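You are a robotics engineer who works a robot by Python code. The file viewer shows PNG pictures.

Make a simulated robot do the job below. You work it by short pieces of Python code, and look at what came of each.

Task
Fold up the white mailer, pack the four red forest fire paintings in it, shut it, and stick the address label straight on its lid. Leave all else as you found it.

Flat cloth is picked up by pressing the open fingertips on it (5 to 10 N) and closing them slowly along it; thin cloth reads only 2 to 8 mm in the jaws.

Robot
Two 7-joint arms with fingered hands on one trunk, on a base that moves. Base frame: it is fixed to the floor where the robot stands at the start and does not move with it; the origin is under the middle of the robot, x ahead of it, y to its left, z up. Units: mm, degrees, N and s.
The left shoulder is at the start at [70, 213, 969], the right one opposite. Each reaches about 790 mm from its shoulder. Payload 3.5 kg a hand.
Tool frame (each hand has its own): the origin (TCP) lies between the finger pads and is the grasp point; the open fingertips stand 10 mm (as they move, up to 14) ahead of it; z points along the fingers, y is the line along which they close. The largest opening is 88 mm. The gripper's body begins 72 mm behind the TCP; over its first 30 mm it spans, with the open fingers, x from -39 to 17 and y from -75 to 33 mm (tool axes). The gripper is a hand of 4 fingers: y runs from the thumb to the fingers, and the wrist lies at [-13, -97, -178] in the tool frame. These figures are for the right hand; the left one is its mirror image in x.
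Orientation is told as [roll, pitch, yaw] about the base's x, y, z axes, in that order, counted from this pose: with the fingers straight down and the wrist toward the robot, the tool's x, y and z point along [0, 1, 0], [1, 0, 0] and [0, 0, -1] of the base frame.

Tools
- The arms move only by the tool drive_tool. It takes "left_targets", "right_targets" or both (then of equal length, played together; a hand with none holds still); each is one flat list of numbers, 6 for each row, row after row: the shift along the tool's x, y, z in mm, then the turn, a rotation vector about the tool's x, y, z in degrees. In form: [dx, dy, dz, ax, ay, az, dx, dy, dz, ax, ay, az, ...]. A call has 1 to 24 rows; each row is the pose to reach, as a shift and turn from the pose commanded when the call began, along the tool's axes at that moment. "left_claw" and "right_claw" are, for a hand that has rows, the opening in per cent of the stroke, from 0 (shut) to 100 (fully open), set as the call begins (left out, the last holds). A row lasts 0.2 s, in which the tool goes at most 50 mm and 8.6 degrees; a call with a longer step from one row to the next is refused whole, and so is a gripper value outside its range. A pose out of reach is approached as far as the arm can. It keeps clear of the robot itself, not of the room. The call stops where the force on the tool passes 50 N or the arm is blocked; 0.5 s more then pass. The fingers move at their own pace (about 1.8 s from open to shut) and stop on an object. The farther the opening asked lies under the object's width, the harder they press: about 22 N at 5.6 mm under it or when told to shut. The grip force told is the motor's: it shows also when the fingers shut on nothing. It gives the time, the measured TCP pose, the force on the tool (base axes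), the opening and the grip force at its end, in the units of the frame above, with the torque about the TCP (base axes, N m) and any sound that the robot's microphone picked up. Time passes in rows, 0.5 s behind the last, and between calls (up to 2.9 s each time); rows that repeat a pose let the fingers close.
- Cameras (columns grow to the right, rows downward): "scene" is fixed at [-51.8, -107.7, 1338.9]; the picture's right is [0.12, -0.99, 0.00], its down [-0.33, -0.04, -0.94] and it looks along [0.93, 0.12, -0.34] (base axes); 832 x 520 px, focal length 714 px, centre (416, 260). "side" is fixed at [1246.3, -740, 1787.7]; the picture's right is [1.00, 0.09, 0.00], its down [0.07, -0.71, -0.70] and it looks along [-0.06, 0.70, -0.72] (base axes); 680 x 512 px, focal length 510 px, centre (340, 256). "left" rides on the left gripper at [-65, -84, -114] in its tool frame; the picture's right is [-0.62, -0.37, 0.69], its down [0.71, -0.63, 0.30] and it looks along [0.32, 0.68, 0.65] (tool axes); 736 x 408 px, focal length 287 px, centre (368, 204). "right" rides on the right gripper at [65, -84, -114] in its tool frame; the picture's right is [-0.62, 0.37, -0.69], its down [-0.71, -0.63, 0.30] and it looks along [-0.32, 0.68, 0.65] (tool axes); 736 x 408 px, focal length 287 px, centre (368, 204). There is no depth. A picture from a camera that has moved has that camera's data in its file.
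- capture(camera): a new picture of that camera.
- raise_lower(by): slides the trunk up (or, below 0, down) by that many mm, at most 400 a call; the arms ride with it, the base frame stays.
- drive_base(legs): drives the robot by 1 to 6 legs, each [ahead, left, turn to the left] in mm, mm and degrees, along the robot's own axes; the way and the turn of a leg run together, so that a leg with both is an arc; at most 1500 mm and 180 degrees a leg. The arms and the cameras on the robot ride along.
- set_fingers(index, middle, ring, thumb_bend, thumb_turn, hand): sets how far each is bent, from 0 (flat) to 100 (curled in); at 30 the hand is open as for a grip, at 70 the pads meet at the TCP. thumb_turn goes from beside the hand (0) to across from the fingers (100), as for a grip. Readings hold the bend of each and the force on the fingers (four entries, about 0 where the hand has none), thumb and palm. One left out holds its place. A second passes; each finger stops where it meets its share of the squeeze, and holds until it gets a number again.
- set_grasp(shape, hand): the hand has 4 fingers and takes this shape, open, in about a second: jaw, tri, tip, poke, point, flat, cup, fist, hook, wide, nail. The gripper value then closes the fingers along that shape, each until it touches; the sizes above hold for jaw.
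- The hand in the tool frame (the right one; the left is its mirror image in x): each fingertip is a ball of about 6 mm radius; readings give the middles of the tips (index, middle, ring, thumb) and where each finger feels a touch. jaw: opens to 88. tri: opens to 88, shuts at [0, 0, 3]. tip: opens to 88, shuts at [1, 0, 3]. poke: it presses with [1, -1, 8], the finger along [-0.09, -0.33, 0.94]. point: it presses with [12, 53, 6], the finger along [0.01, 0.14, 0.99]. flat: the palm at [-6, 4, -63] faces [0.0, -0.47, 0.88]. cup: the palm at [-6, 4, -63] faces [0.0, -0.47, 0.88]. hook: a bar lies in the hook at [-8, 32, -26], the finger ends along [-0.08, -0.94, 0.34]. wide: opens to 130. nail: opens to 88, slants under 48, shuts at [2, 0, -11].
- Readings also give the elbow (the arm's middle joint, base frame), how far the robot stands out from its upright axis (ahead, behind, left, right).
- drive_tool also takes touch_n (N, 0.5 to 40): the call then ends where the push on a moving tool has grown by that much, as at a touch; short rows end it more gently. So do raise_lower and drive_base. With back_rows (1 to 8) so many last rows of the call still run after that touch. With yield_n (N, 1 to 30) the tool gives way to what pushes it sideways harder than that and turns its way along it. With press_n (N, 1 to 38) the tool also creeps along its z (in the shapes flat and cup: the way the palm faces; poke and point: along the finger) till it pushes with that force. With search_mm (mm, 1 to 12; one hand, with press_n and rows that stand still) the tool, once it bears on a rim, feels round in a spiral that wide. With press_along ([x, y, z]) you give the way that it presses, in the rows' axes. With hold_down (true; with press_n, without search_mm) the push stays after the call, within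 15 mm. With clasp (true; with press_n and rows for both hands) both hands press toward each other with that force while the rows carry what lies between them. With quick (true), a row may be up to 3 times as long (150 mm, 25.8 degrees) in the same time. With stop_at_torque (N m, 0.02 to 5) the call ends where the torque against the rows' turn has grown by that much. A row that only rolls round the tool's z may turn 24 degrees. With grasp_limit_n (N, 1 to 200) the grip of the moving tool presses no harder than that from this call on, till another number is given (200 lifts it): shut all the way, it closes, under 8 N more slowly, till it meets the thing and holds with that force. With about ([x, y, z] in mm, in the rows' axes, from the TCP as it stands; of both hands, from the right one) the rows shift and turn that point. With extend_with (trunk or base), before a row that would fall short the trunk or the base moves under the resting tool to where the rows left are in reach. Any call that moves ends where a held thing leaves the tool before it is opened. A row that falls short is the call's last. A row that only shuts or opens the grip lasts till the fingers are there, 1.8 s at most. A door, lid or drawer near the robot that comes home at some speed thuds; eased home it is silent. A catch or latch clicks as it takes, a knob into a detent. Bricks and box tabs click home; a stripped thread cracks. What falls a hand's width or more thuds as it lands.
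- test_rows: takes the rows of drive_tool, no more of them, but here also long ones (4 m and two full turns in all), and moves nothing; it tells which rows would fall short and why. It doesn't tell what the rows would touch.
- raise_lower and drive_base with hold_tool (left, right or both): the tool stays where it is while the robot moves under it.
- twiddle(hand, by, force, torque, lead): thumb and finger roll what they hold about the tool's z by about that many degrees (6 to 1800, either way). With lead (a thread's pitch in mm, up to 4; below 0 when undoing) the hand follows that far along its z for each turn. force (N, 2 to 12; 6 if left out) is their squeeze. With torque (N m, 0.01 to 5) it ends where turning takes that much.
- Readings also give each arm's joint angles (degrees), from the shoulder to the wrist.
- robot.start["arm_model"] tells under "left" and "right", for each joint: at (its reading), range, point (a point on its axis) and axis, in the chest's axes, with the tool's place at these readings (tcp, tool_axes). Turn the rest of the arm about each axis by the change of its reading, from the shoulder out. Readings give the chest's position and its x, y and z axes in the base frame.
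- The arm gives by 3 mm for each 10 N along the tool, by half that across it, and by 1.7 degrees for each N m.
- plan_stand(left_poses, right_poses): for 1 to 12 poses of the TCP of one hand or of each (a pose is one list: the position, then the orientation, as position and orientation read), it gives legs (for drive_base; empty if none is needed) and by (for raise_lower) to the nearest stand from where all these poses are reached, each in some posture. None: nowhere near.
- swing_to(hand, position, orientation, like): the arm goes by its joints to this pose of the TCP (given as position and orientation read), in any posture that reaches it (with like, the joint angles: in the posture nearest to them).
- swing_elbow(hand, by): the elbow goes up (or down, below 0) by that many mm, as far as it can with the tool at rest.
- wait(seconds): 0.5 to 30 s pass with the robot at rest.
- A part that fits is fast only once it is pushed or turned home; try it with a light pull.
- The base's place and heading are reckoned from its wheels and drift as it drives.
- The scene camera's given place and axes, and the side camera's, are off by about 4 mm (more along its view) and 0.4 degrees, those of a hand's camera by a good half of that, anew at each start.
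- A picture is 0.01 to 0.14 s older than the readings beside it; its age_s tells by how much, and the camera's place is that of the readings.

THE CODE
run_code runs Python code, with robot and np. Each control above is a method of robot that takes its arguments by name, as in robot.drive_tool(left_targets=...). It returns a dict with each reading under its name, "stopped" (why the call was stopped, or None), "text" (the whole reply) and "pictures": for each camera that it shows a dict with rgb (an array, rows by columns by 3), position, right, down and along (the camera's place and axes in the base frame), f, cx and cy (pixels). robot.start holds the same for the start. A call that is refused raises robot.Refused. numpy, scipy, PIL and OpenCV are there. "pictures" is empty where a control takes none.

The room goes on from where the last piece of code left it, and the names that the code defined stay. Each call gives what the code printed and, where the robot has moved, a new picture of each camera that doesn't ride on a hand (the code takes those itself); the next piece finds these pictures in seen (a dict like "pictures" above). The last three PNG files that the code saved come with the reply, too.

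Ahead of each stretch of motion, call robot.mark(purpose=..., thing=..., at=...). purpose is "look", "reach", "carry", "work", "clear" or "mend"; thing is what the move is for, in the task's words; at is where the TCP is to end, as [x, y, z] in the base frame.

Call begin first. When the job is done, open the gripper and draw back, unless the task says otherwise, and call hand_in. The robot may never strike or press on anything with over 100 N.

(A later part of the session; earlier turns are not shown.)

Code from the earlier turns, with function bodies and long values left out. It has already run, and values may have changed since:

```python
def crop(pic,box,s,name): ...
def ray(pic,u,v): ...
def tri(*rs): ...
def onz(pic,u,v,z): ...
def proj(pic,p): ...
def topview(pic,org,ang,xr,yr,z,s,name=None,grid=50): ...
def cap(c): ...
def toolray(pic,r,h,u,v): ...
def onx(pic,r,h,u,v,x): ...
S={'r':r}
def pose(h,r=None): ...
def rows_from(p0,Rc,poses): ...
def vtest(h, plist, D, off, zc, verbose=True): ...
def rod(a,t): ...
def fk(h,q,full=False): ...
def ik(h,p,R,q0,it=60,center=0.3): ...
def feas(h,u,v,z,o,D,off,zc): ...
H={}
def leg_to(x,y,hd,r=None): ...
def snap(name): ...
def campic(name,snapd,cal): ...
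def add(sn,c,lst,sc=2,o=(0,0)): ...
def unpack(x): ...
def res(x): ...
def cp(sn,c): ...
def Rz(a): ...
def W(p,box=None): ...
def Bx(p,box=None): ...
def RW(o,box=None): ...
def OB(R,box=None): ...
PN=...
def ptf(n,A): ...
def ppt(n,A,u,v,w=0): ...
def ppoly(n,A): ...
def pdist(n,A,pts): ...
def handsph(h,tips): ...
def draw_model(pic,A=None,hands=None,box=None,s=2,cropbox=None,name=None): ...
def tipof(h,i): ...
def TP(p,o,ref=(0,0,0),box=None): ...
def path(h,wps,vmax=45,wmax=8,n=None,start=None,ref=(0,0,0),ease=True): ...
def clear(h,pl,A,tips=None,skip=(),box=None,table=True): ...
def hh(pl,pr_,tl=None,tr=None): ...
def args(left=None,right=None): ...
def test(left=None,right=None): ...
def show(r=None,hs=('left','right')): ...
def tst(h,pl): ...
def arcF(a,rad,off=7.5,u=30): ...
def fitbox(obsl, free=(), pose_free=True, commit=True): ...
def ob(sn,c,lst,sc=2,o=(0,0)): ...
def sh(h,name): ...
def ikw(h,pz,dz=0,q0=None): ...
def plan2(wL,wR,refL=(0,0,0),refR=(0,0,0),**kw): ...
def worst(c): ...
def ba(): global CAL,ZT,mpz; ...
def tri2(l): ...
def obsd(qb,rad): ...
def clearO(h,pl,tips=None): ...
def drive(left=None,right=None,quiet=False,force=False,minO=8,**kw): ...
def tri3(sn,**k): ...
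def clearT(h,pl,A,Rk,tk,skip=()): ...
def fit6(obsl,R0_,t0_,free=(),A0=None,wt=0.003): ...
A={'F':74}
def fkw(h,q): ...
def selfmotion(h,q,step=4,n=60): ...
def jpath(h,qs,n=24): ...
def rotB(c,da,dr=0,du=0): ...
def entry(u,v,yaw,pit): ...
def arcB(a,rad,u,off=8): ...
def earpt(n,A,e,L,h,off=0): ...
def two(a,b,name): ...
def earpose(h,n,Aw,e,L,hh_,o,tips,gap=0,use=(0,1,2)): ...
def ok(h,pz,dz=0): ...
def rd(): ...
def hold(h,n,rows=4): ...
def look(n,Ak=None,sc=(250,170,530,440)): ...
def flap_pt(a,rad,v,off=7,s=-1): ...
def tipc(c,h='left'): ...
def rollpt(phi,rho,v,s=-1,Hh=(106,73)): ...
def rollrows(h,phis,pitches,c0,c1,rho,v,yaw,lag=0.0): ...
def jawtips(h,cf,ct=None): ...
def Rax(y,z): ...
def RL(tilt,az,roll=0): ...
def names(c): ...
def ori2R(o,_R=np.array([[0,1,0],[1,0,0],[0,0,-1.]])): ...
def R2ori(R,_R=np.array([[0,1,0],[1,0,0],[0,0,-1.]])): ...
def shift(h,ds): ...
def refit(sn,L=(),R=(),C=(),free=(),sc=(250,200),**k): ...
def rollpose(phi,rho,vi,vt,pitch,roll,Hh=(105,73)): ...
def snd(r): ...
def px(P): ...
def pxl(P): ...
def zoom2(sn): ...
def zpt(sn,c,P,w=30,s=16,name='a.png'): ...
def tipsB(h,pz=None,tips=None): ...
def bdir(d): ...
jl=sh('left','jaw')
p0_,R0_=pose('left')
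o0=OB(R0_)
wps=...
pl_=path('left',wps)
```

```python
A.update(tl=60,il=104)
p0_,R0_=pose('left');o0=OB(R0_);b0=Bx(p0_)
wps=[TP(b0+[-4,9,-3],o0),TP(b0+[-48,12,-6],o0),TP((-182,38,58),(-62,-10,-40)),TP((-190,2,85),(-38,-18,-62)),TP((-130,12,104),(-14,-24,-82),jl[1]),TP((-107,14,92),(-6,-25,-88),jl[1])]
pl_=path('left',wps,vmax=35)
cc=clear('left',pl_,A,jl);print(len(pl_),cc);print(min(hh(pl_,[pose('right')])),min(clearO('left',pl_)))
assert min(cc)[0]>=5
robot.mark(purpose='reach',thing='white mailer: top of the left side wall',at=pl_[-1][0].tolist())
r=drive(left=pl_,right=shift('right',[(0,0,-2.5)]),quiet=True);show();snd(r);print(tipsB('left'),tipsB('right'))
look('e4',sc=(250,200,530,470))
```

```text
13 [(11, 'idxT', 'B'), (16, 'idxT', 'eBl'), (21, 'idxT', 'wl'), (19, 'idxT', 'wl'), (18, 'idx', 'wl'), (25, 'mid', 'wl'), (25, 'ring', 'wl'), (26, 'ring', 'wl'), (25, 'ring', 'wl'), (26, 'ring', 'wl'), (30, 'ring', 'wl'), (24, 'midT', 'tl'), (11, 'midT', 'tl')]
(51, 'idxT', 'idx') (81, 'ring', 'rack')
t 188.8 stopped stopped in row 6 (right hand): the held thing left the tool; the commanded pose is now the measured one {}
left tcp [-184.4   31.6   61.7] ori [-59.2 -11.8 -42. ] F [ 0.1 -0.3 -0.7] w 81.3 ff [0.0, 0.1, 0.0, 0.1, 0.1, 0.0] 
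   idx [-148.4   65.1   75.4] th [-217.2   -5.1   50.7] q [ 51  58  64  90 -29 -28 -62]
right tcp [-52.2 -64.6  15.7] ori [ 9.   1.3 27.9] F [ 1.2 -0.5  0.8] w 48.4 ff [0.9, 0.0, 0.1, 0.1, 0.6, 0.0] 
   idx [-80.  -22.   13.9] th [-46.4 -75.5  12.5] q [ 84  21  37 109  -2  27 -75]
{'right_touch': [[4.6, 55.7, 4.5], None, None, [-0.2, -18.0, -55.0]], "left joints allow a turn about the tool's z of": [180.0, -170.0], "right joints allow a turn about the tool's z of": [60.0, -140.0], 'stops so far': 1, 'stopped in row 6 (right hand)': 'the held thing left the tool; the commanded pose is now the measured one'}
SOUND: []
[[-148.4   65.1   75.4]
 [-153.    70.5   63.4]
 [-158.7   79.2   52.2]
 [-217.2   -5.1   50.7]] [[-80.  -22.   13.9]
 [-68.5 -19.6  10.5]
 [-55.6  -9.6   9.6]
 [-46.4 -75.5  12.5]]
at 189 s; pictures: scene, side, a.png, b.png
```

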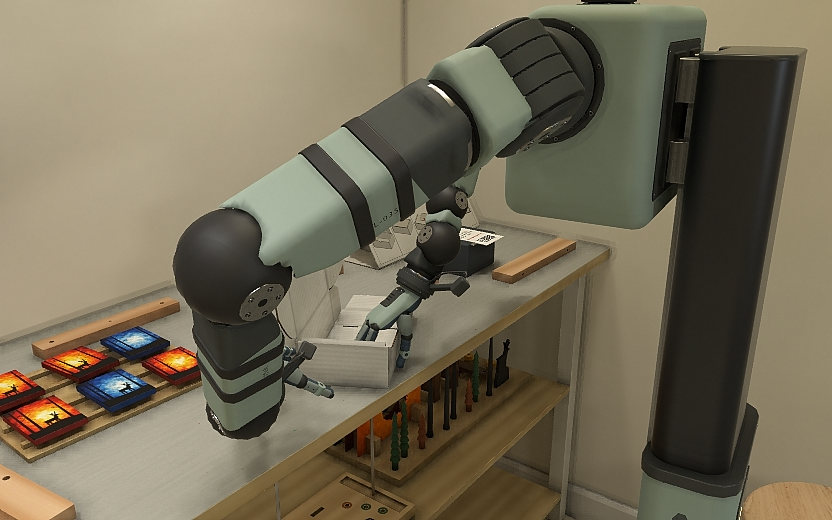

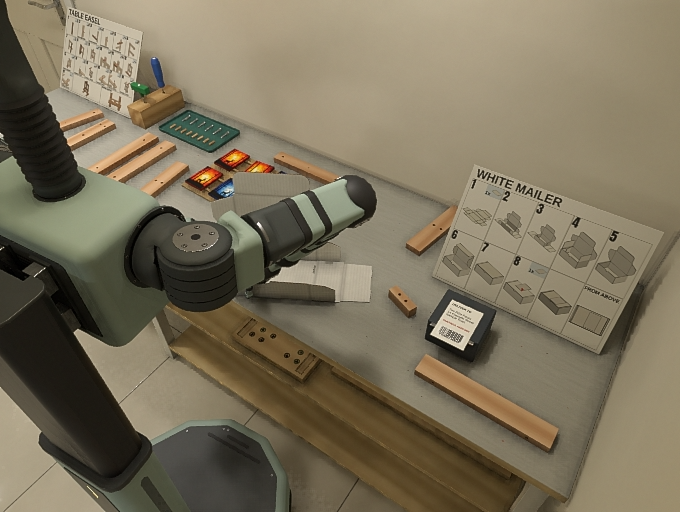

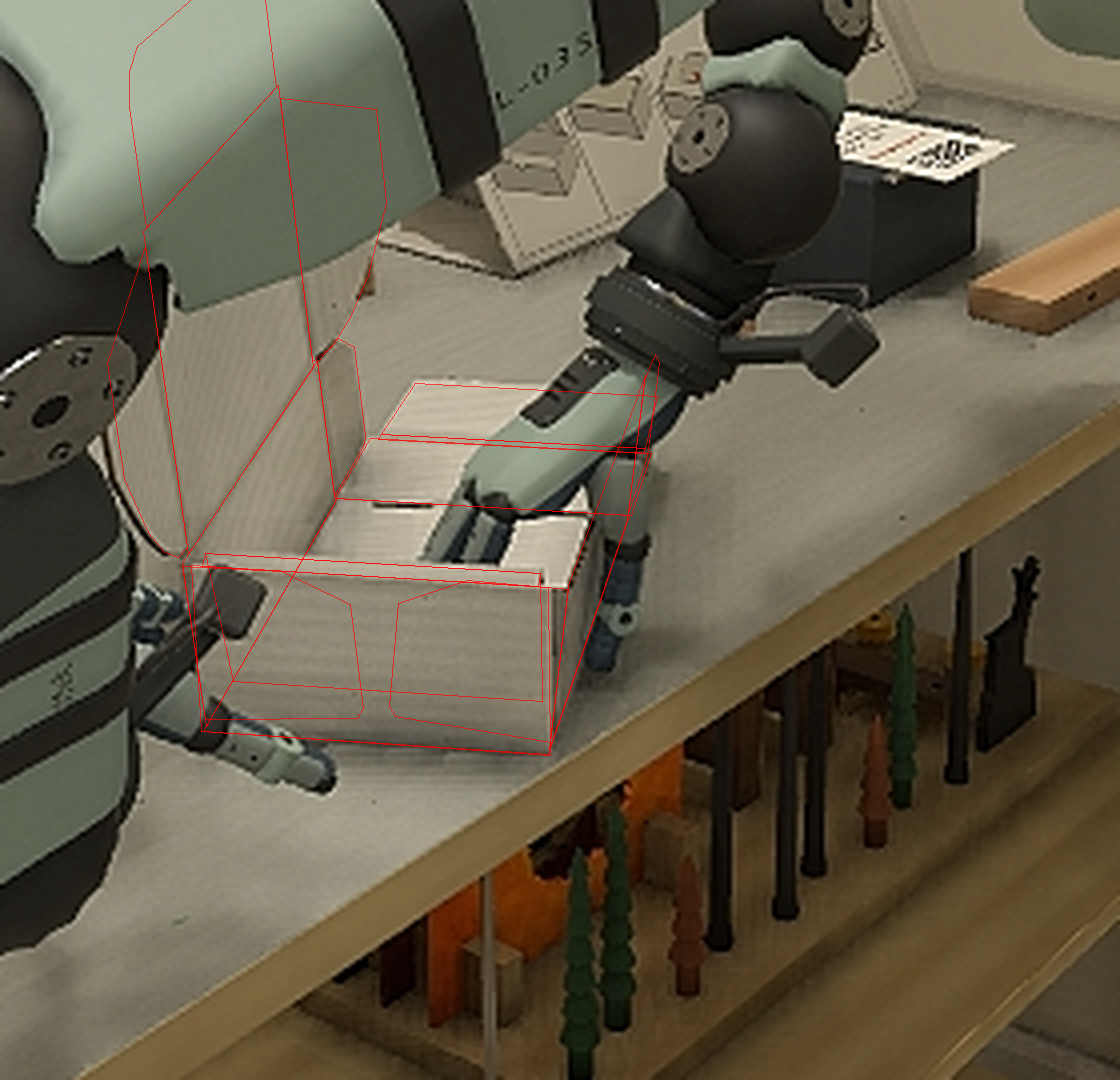

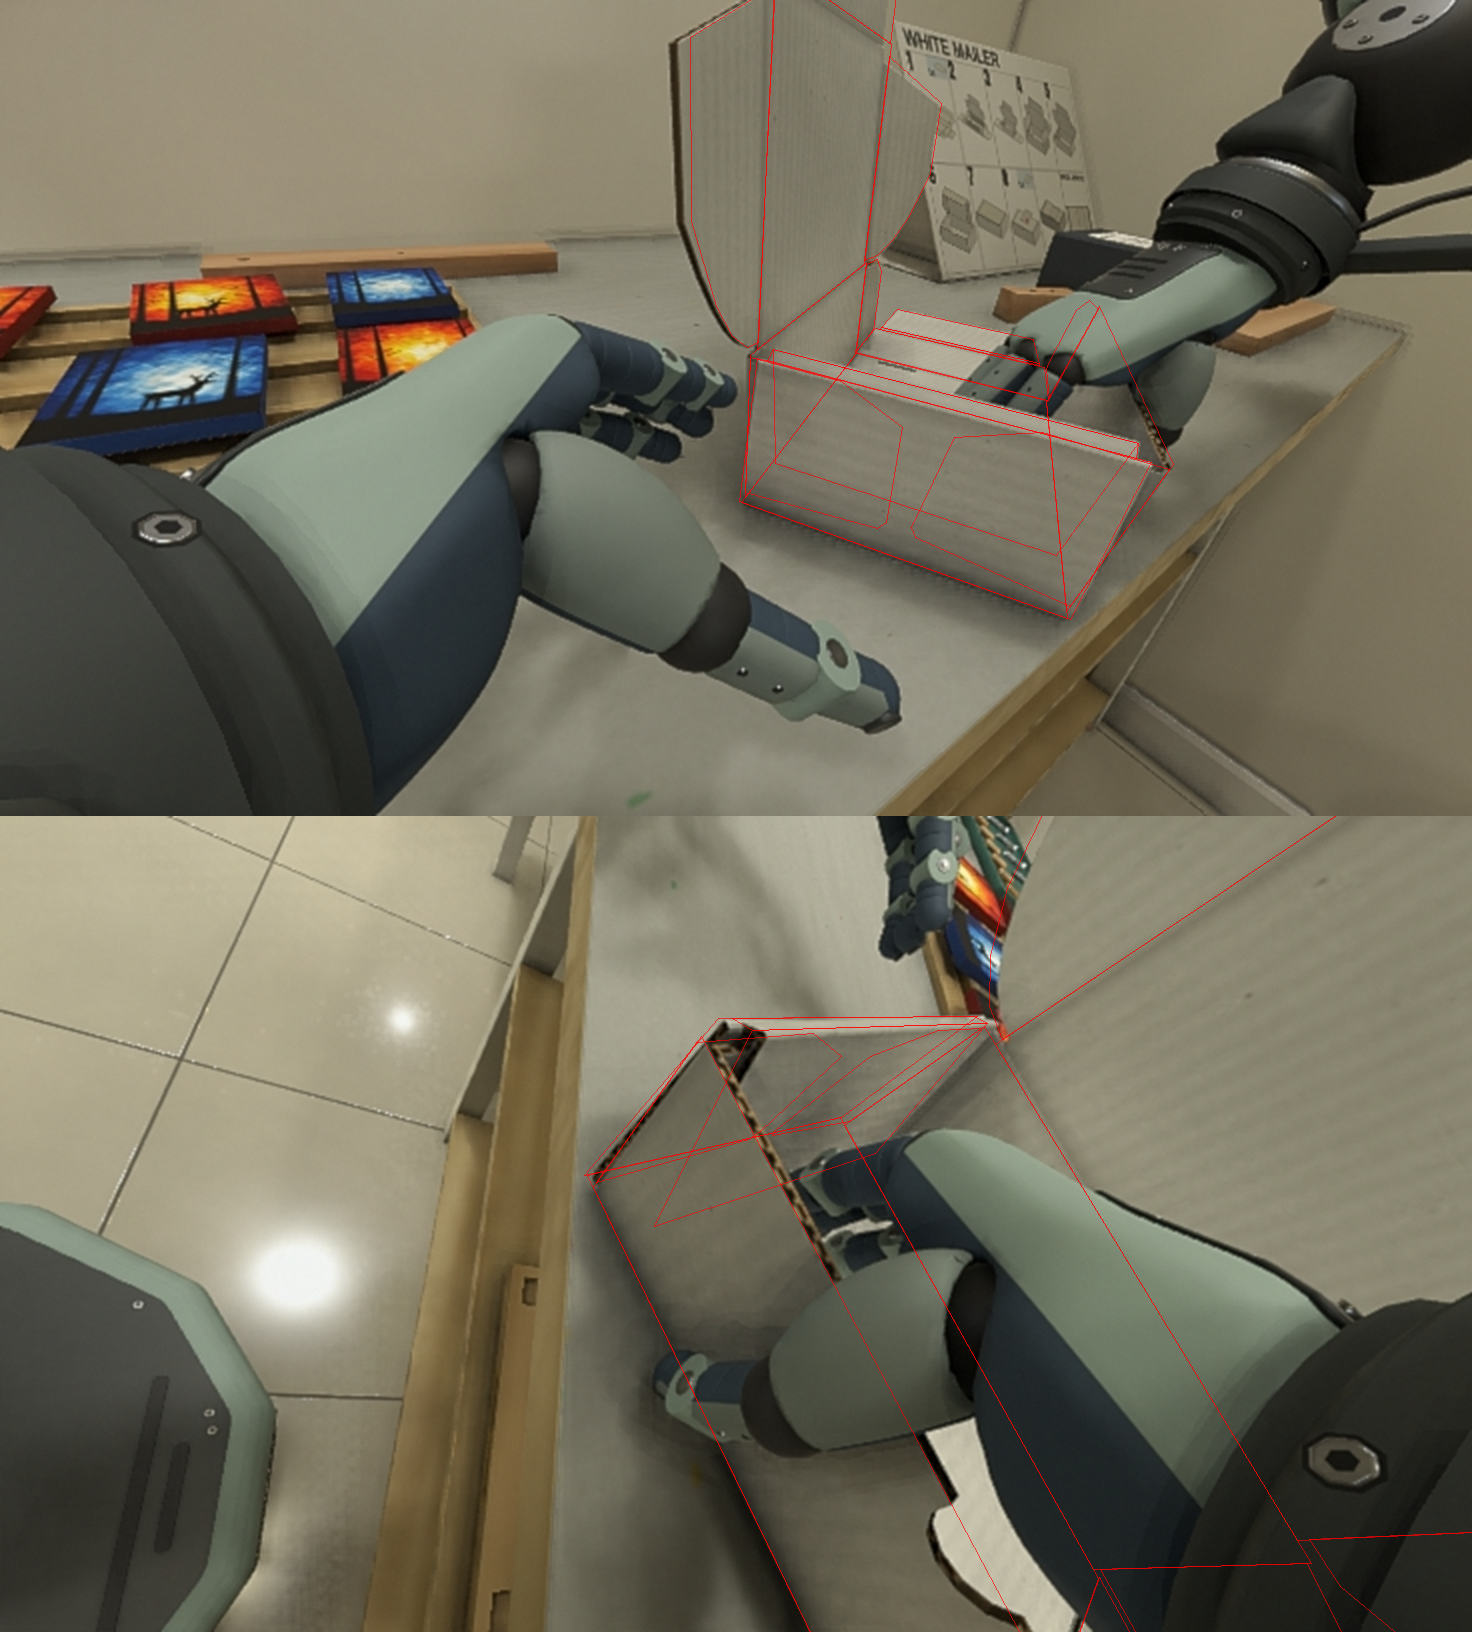

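```python
wps=[TP((-190,2,85),(-38,-18,-62)),TP((-130,12,104),(-14,-24,-82),jl[1]),TP((-106,14,92),(-6,-25,-88),jl[1])]
pl_=path('left',wps,vmax=35)
cc=clear('left',pl_,A,jl);assert min(cc)[0]>=5
r=drive(left=pl_,right=shift('right',[(0,0,-3)]),quiet=True);show();snd(r);print(tipsB('left'),tipsB('right'))
look('e5',sc=(250,200,530,470))
```

```text
t 193.3 stopped None {}
left tcp [-151.4    3.9   75.2] ori [ -6.1 -24.7 -88.3] F [-0.1  0.1  0. ] w 81.3 ff [0.1, 0.0, 0.0, 0.0, 0.1, 0.0] 
   idx [-104.5   -0.1   95.1] th [-196.9    2.9   53.5] q [  72   57   52  110  -12   -9 -118]
right tcp [-53.3 -64.3  15. ] ori [ 9.   0.8 27.9] F [1.1 1.1 4.4] w 46.3 ff [0.8, 6.3, 0.0, 0.0, 0.9, 0.0] 
   idx [-80.5 -23.2  14.1] th [-47.5 -75.2  11.7] q [ 84  21  37 109  -3  27 -75]
{'right_touch': [[4.5, 51.2, 3.7], [-10.0, 52.0, 8.9], None, [0.7, -16.9, -54.6]], "left joints allow a turn about the tool's z of": [130.0, -80.0], "right joints allow a turn about the tool's z of": [60.0, -140.0], 'stops so far': 1}
SOUND: []
[[-104.5   -0.1   95.1]
 [-105.7   13.6   93. ]
 [-106.3   28.8   94.1]
 [-196.9    2.9   53.5]] [[-80.5 -23.2  14.1]
 [-70.5 -17.5   9.8]
 [-56.4 -10.9  10.4]
 [-47.5 -75.2  11.7]]
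at 193 s; pictures: scene, side, a.png, b.png
```

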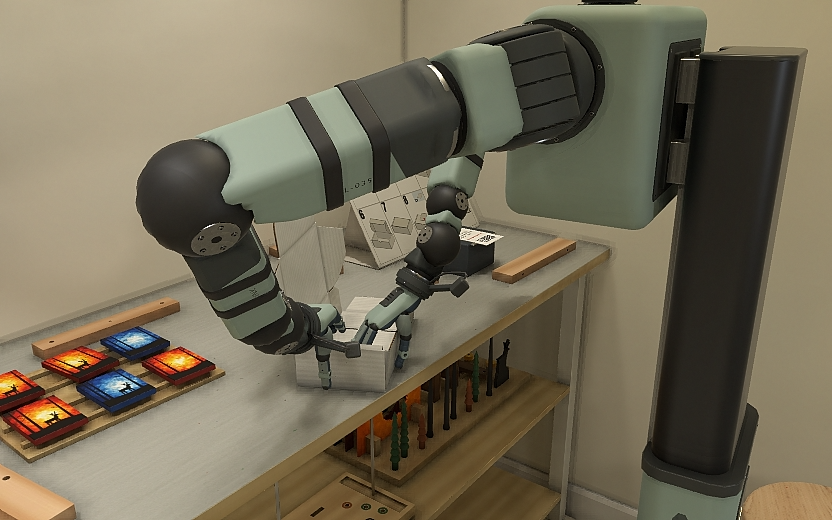

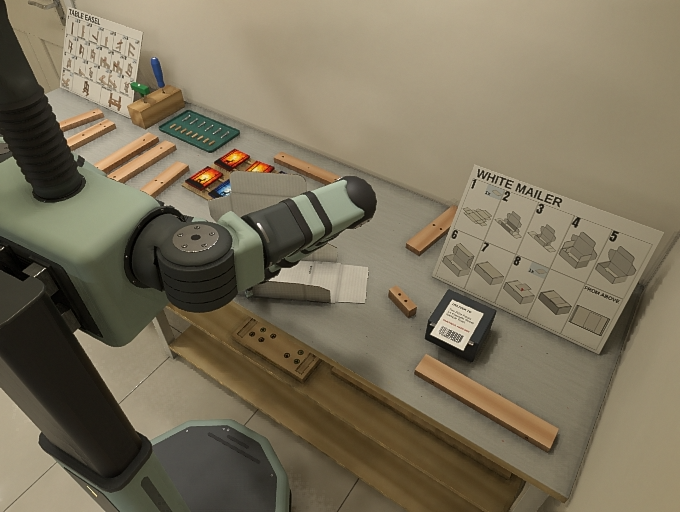

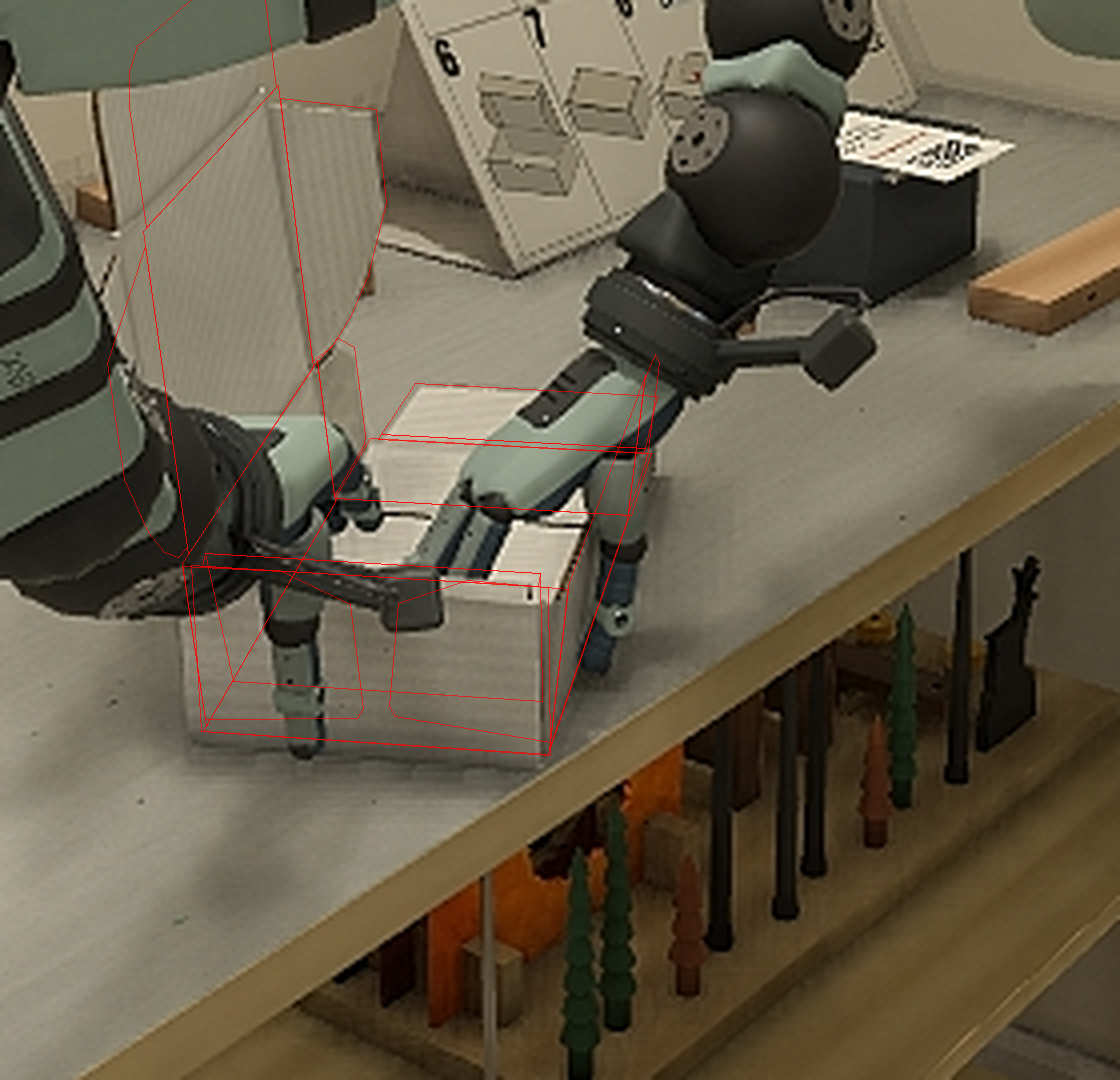

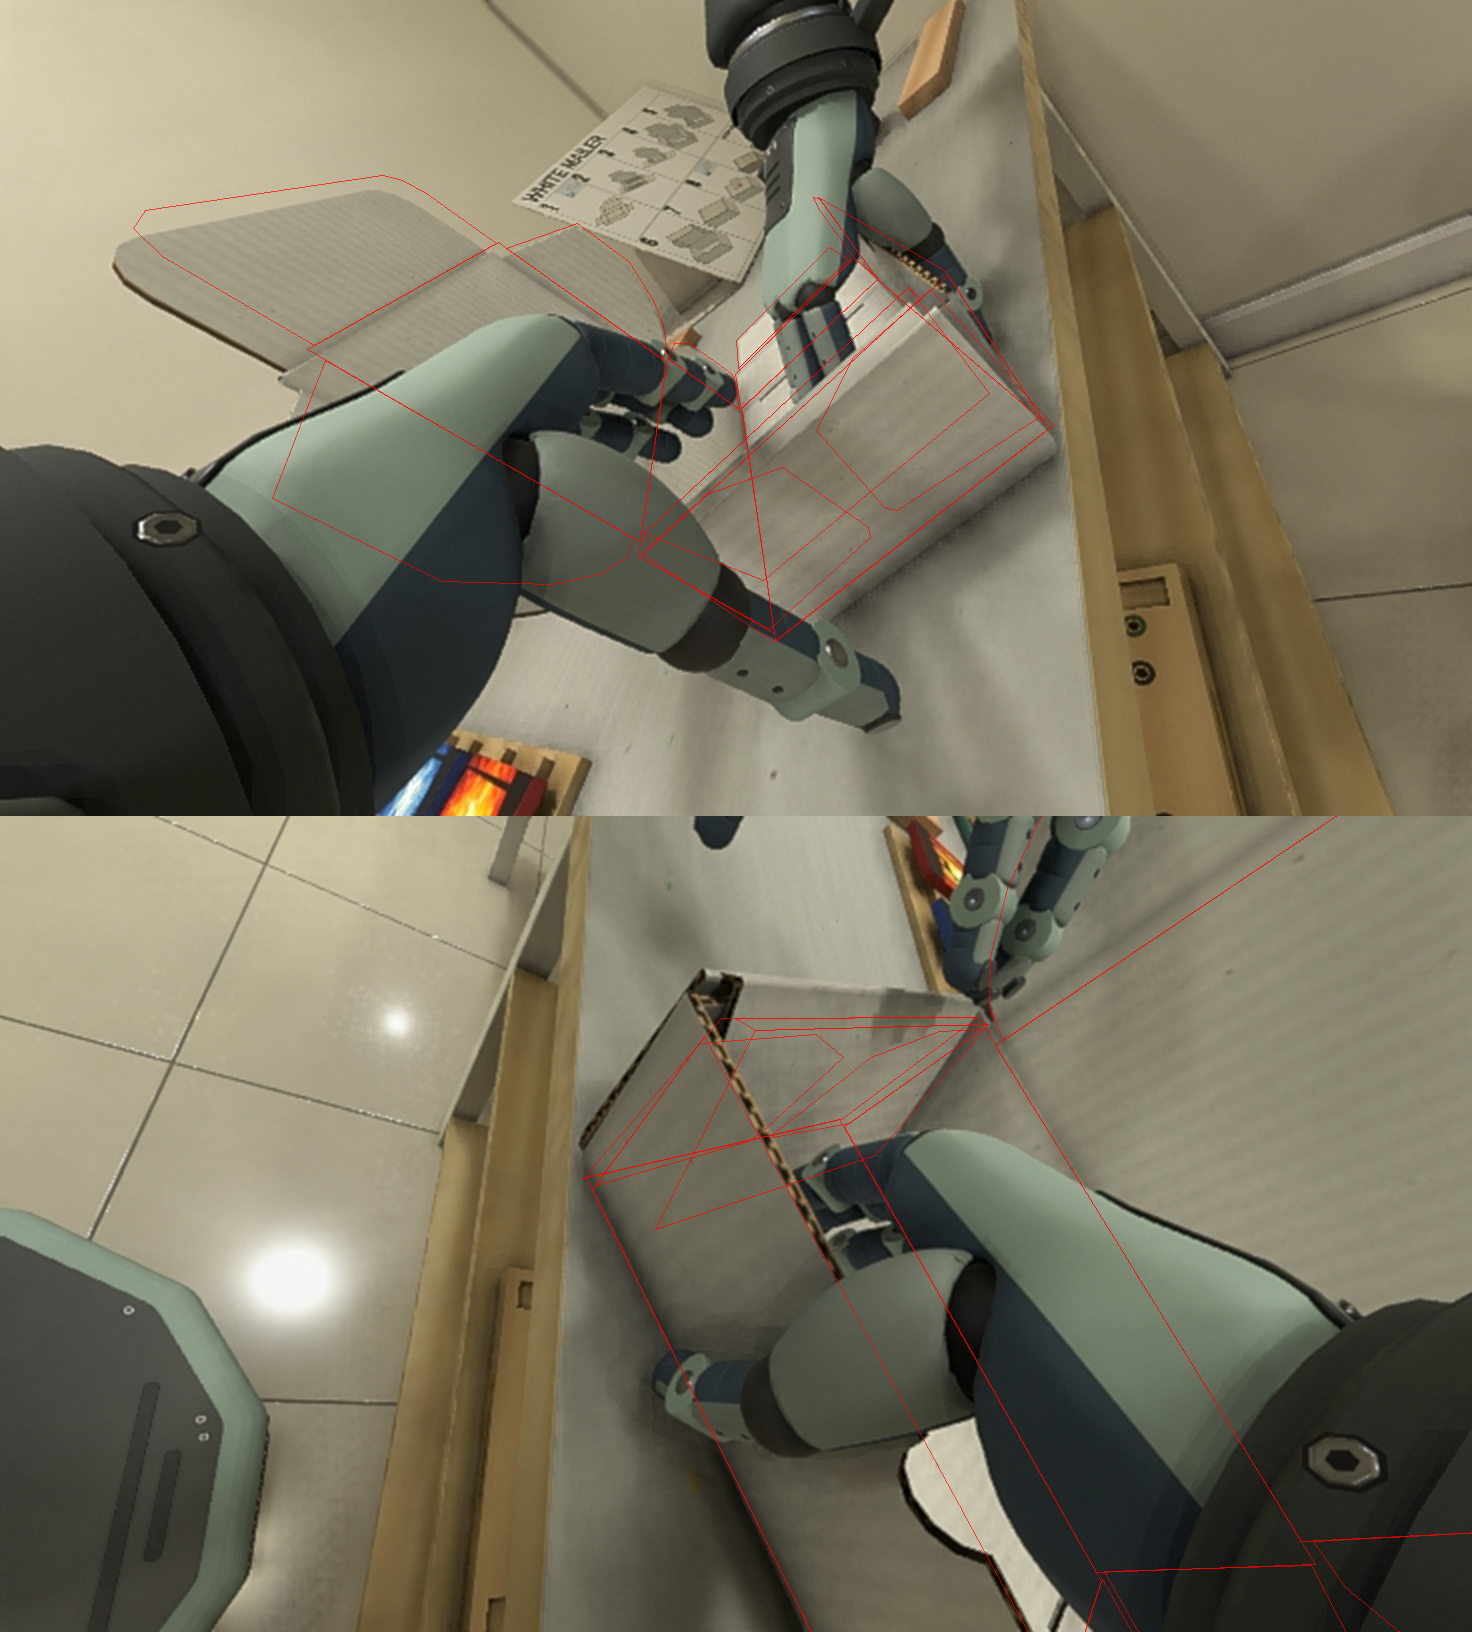

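```python
refit('e5',L=[('ol',-179,-68,940,308),('ol',-109,-68,1056,437),('ir',250.5,61,738,343)],R=[('ol',-179,-68,704,973),('ol',-109,-68,582,1143),('F',-105,-137,691,992)],C=[('ol',-109,-68,543,767),('ol',-179,-68,540,603),('ol',-109,68,188,745),('ir',250.5,61,412,387)],free=('ol','F'))
print(tipsB('left'),tipsB('right'))
two(zpt('e5','left',(-107,-64,71),name=None)[0],zpt('e5','right',(-107,-64,71),name=None)[0],'c.png')
```

```text
box in BOX0 [-100.     4.7    0. ] 24.55 {'ol': np.float64(88.1), 'F': np.float64(82.7)} res [-1.1 -0.9  2.7  3.5 -0.5  0.   0.4 -0.9 -1.9  3.2  0.   0.3 -0.9 -0.1 -1.  -0.5  0.  -0.9  0.2  0.4]
[[ -94.9   -2.8   95.1]
 [ -96.2   11.    93. ]
 [ -97.    26.2   94.1]
 [-187.3   -0.5   53.5]] [[-70.6 -25.6  14.1]
 [-60.7 -19.8   9.8]
 [-46.7 -13.   10.4]
 [-37.2 -77.3  11.7]]
at 193 s; pictures: a.png, b.png, c.png
```

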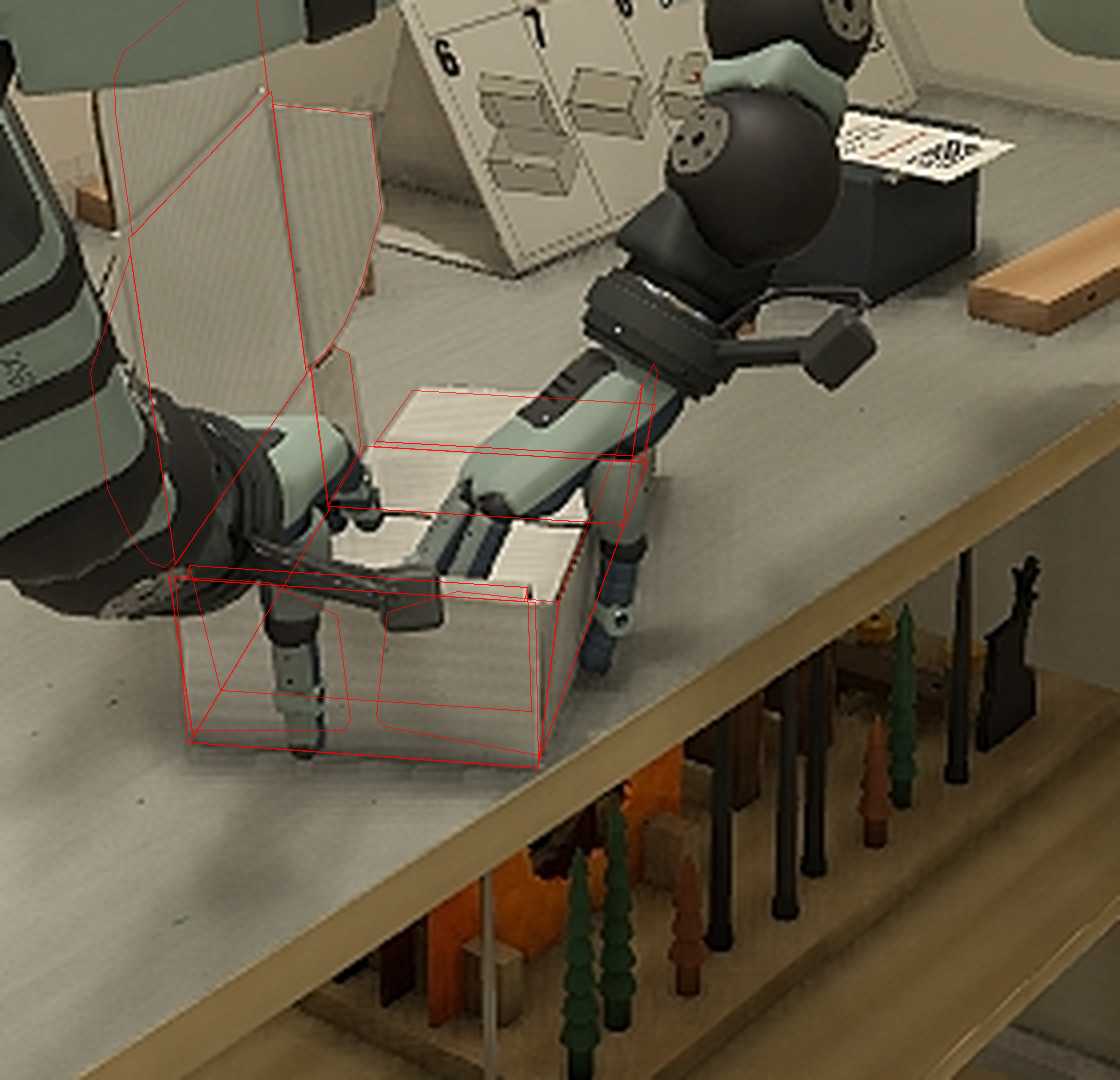

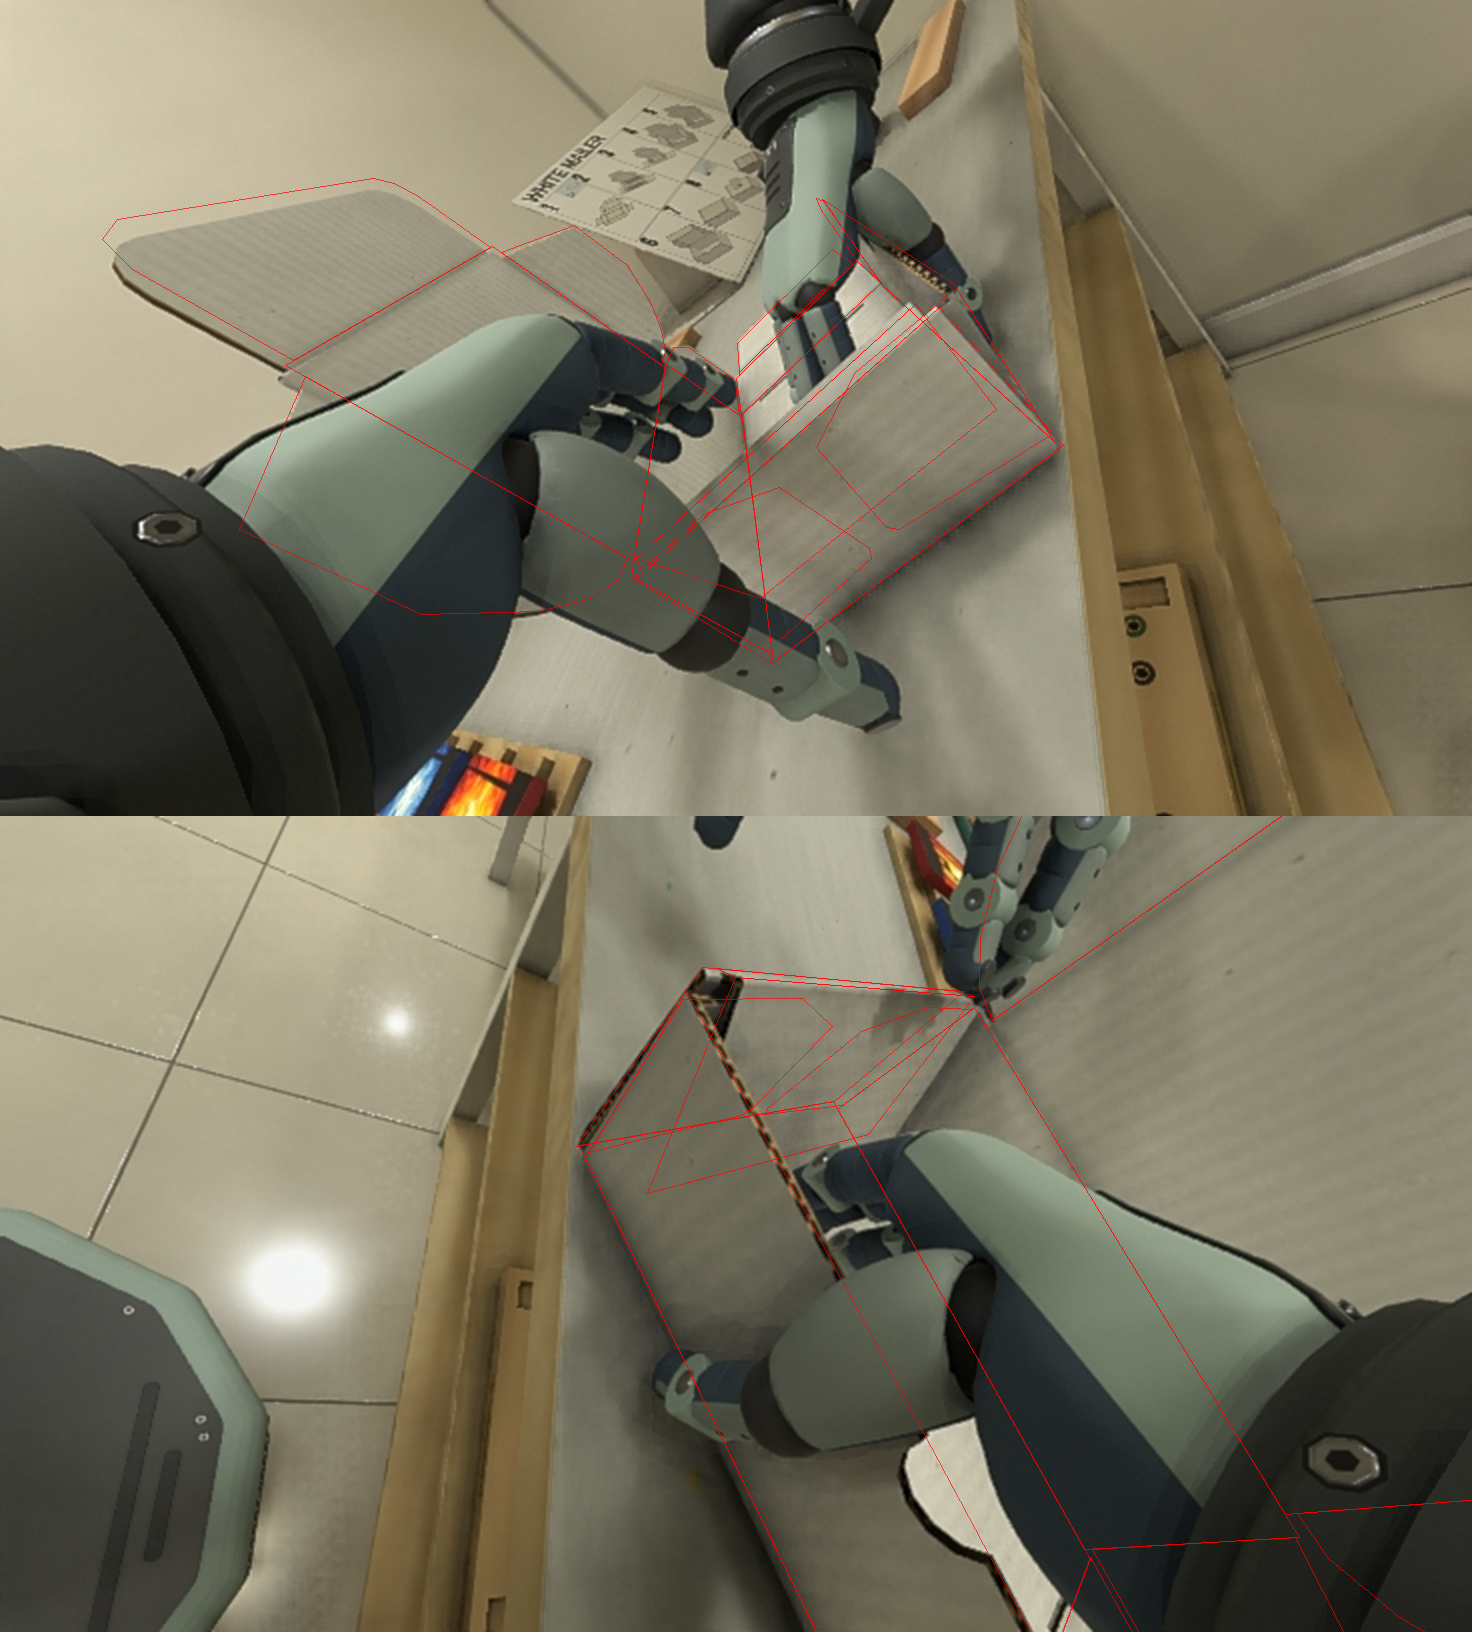

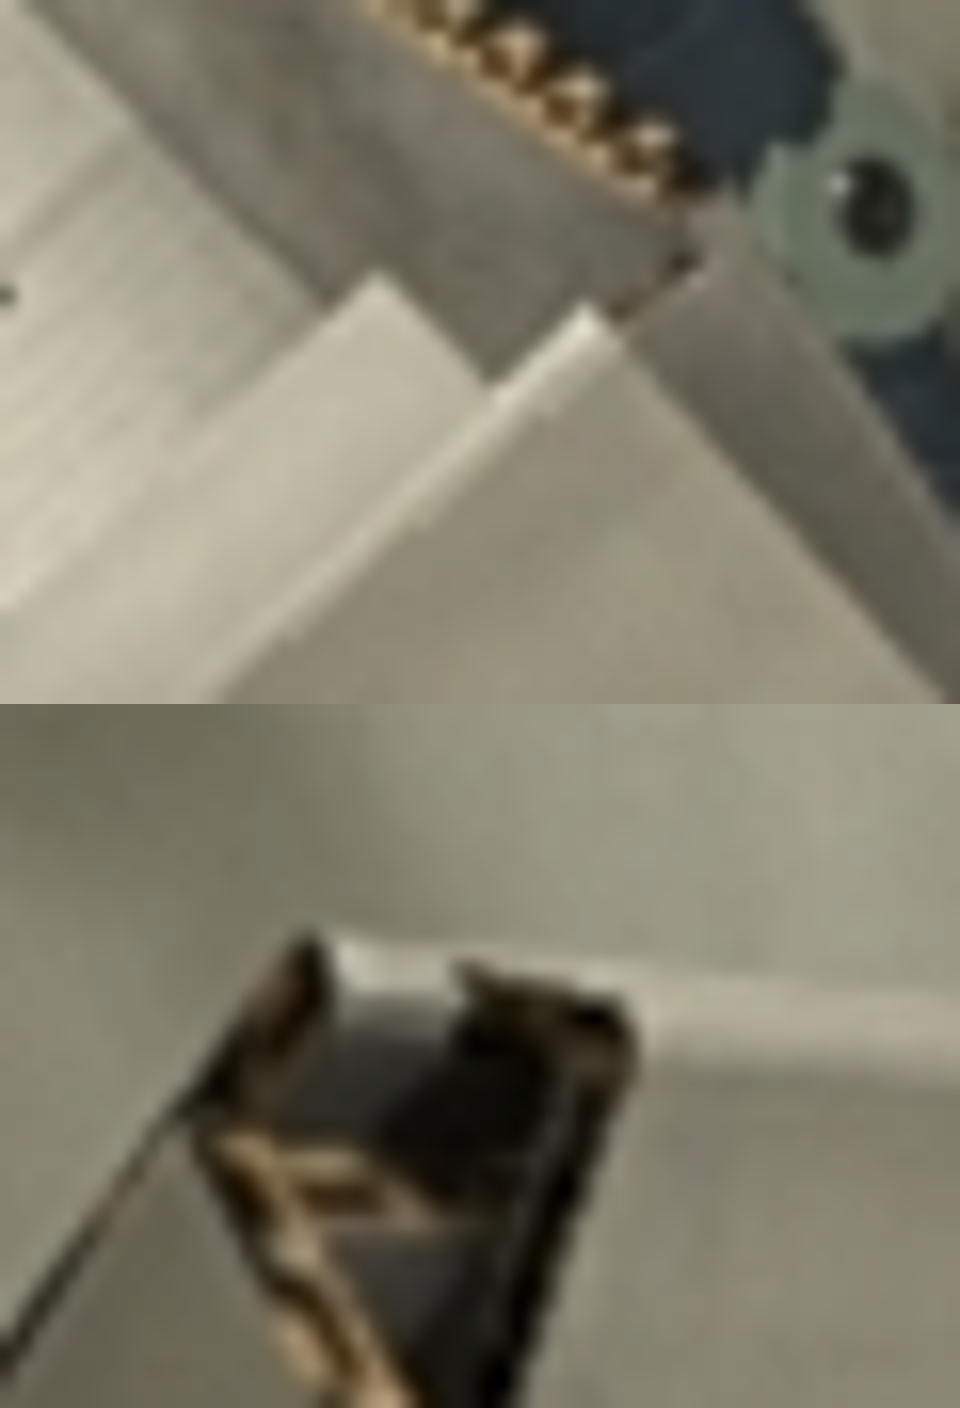

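```python
robot.mark(purpose='work',thing='white mailer: press the left side wall home from above',at=W([-150,3,62]).tolist())
r=drive(left=shift('left',[(-10.5,-2,-6),(-10.5,-2,-10),(-10.5,-2,-13),(-10.5,-2,-16)]),quiet=True,touch_n=4);show();snd(r);print(tipsB('left'),tipsB('right'))
look('e6',sc=(250,200,530,470))
```

```text
t 195.3 stopped stopped in row 4 (left hand): the force on the tool changed by as much as was asked; the commanded pose now lies on the row's line, as far along as the tool got {}
left tcp [-154.1   -1.7   62.8] ori [ -6.1 -24.9 -87.8] F [-0.7  0.9  2. ] w 81.3 ff [0.0, 2.3, 0.0, 0.0, 0.1, 0.0] 
   idx [-107.2   -5.3   82.8] th [-199.5   -3.1   41. ] q [  70   57   51  108  -15  -11 -120]
right tcp [-43.4 -65.9  15.5] ori [ 8.8  0.2 28.2] F [1.  0.1 0.7] w 47.3 ff [0.8, 0.0, 0.0, 0.0, 0.6, 0.1] 
   idx [-70.7 -25.   15.1] th [-36.8 -77.   12.7] q [ 83  21  37 109  -4  28 -75]
{'left_touch': [None, [8.9, 50.4, 8.1], None, None], 'right_touch': [[5.5, 50.3, 3.6], None, None, [1.1, -16.8, -55.3]], "left joints allow a turn about the tool's z of": [130.0, -90.0], 'stops so far': 1, 'stopped in row 4 (left hand)': "the force on the tool changed by as much as was asked; the commanded pose now lies on the row's line, as far along as the tool got"}
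SOUND: []
[[-107.2   -5.3   82.8]
 [-106.6    8.2   79.6]
 [-109.3   23.6   81.9]
 [-199.5   -3.1   41. ]] [[-70.7 -25.   15.1]
 [-60.1 -22.2  10. ]
 [-47.3 -11.6  10.7]
 [-36.8 -77.   12.7]]
at 195 s; pictures: scene, side, a.png, b.png
```

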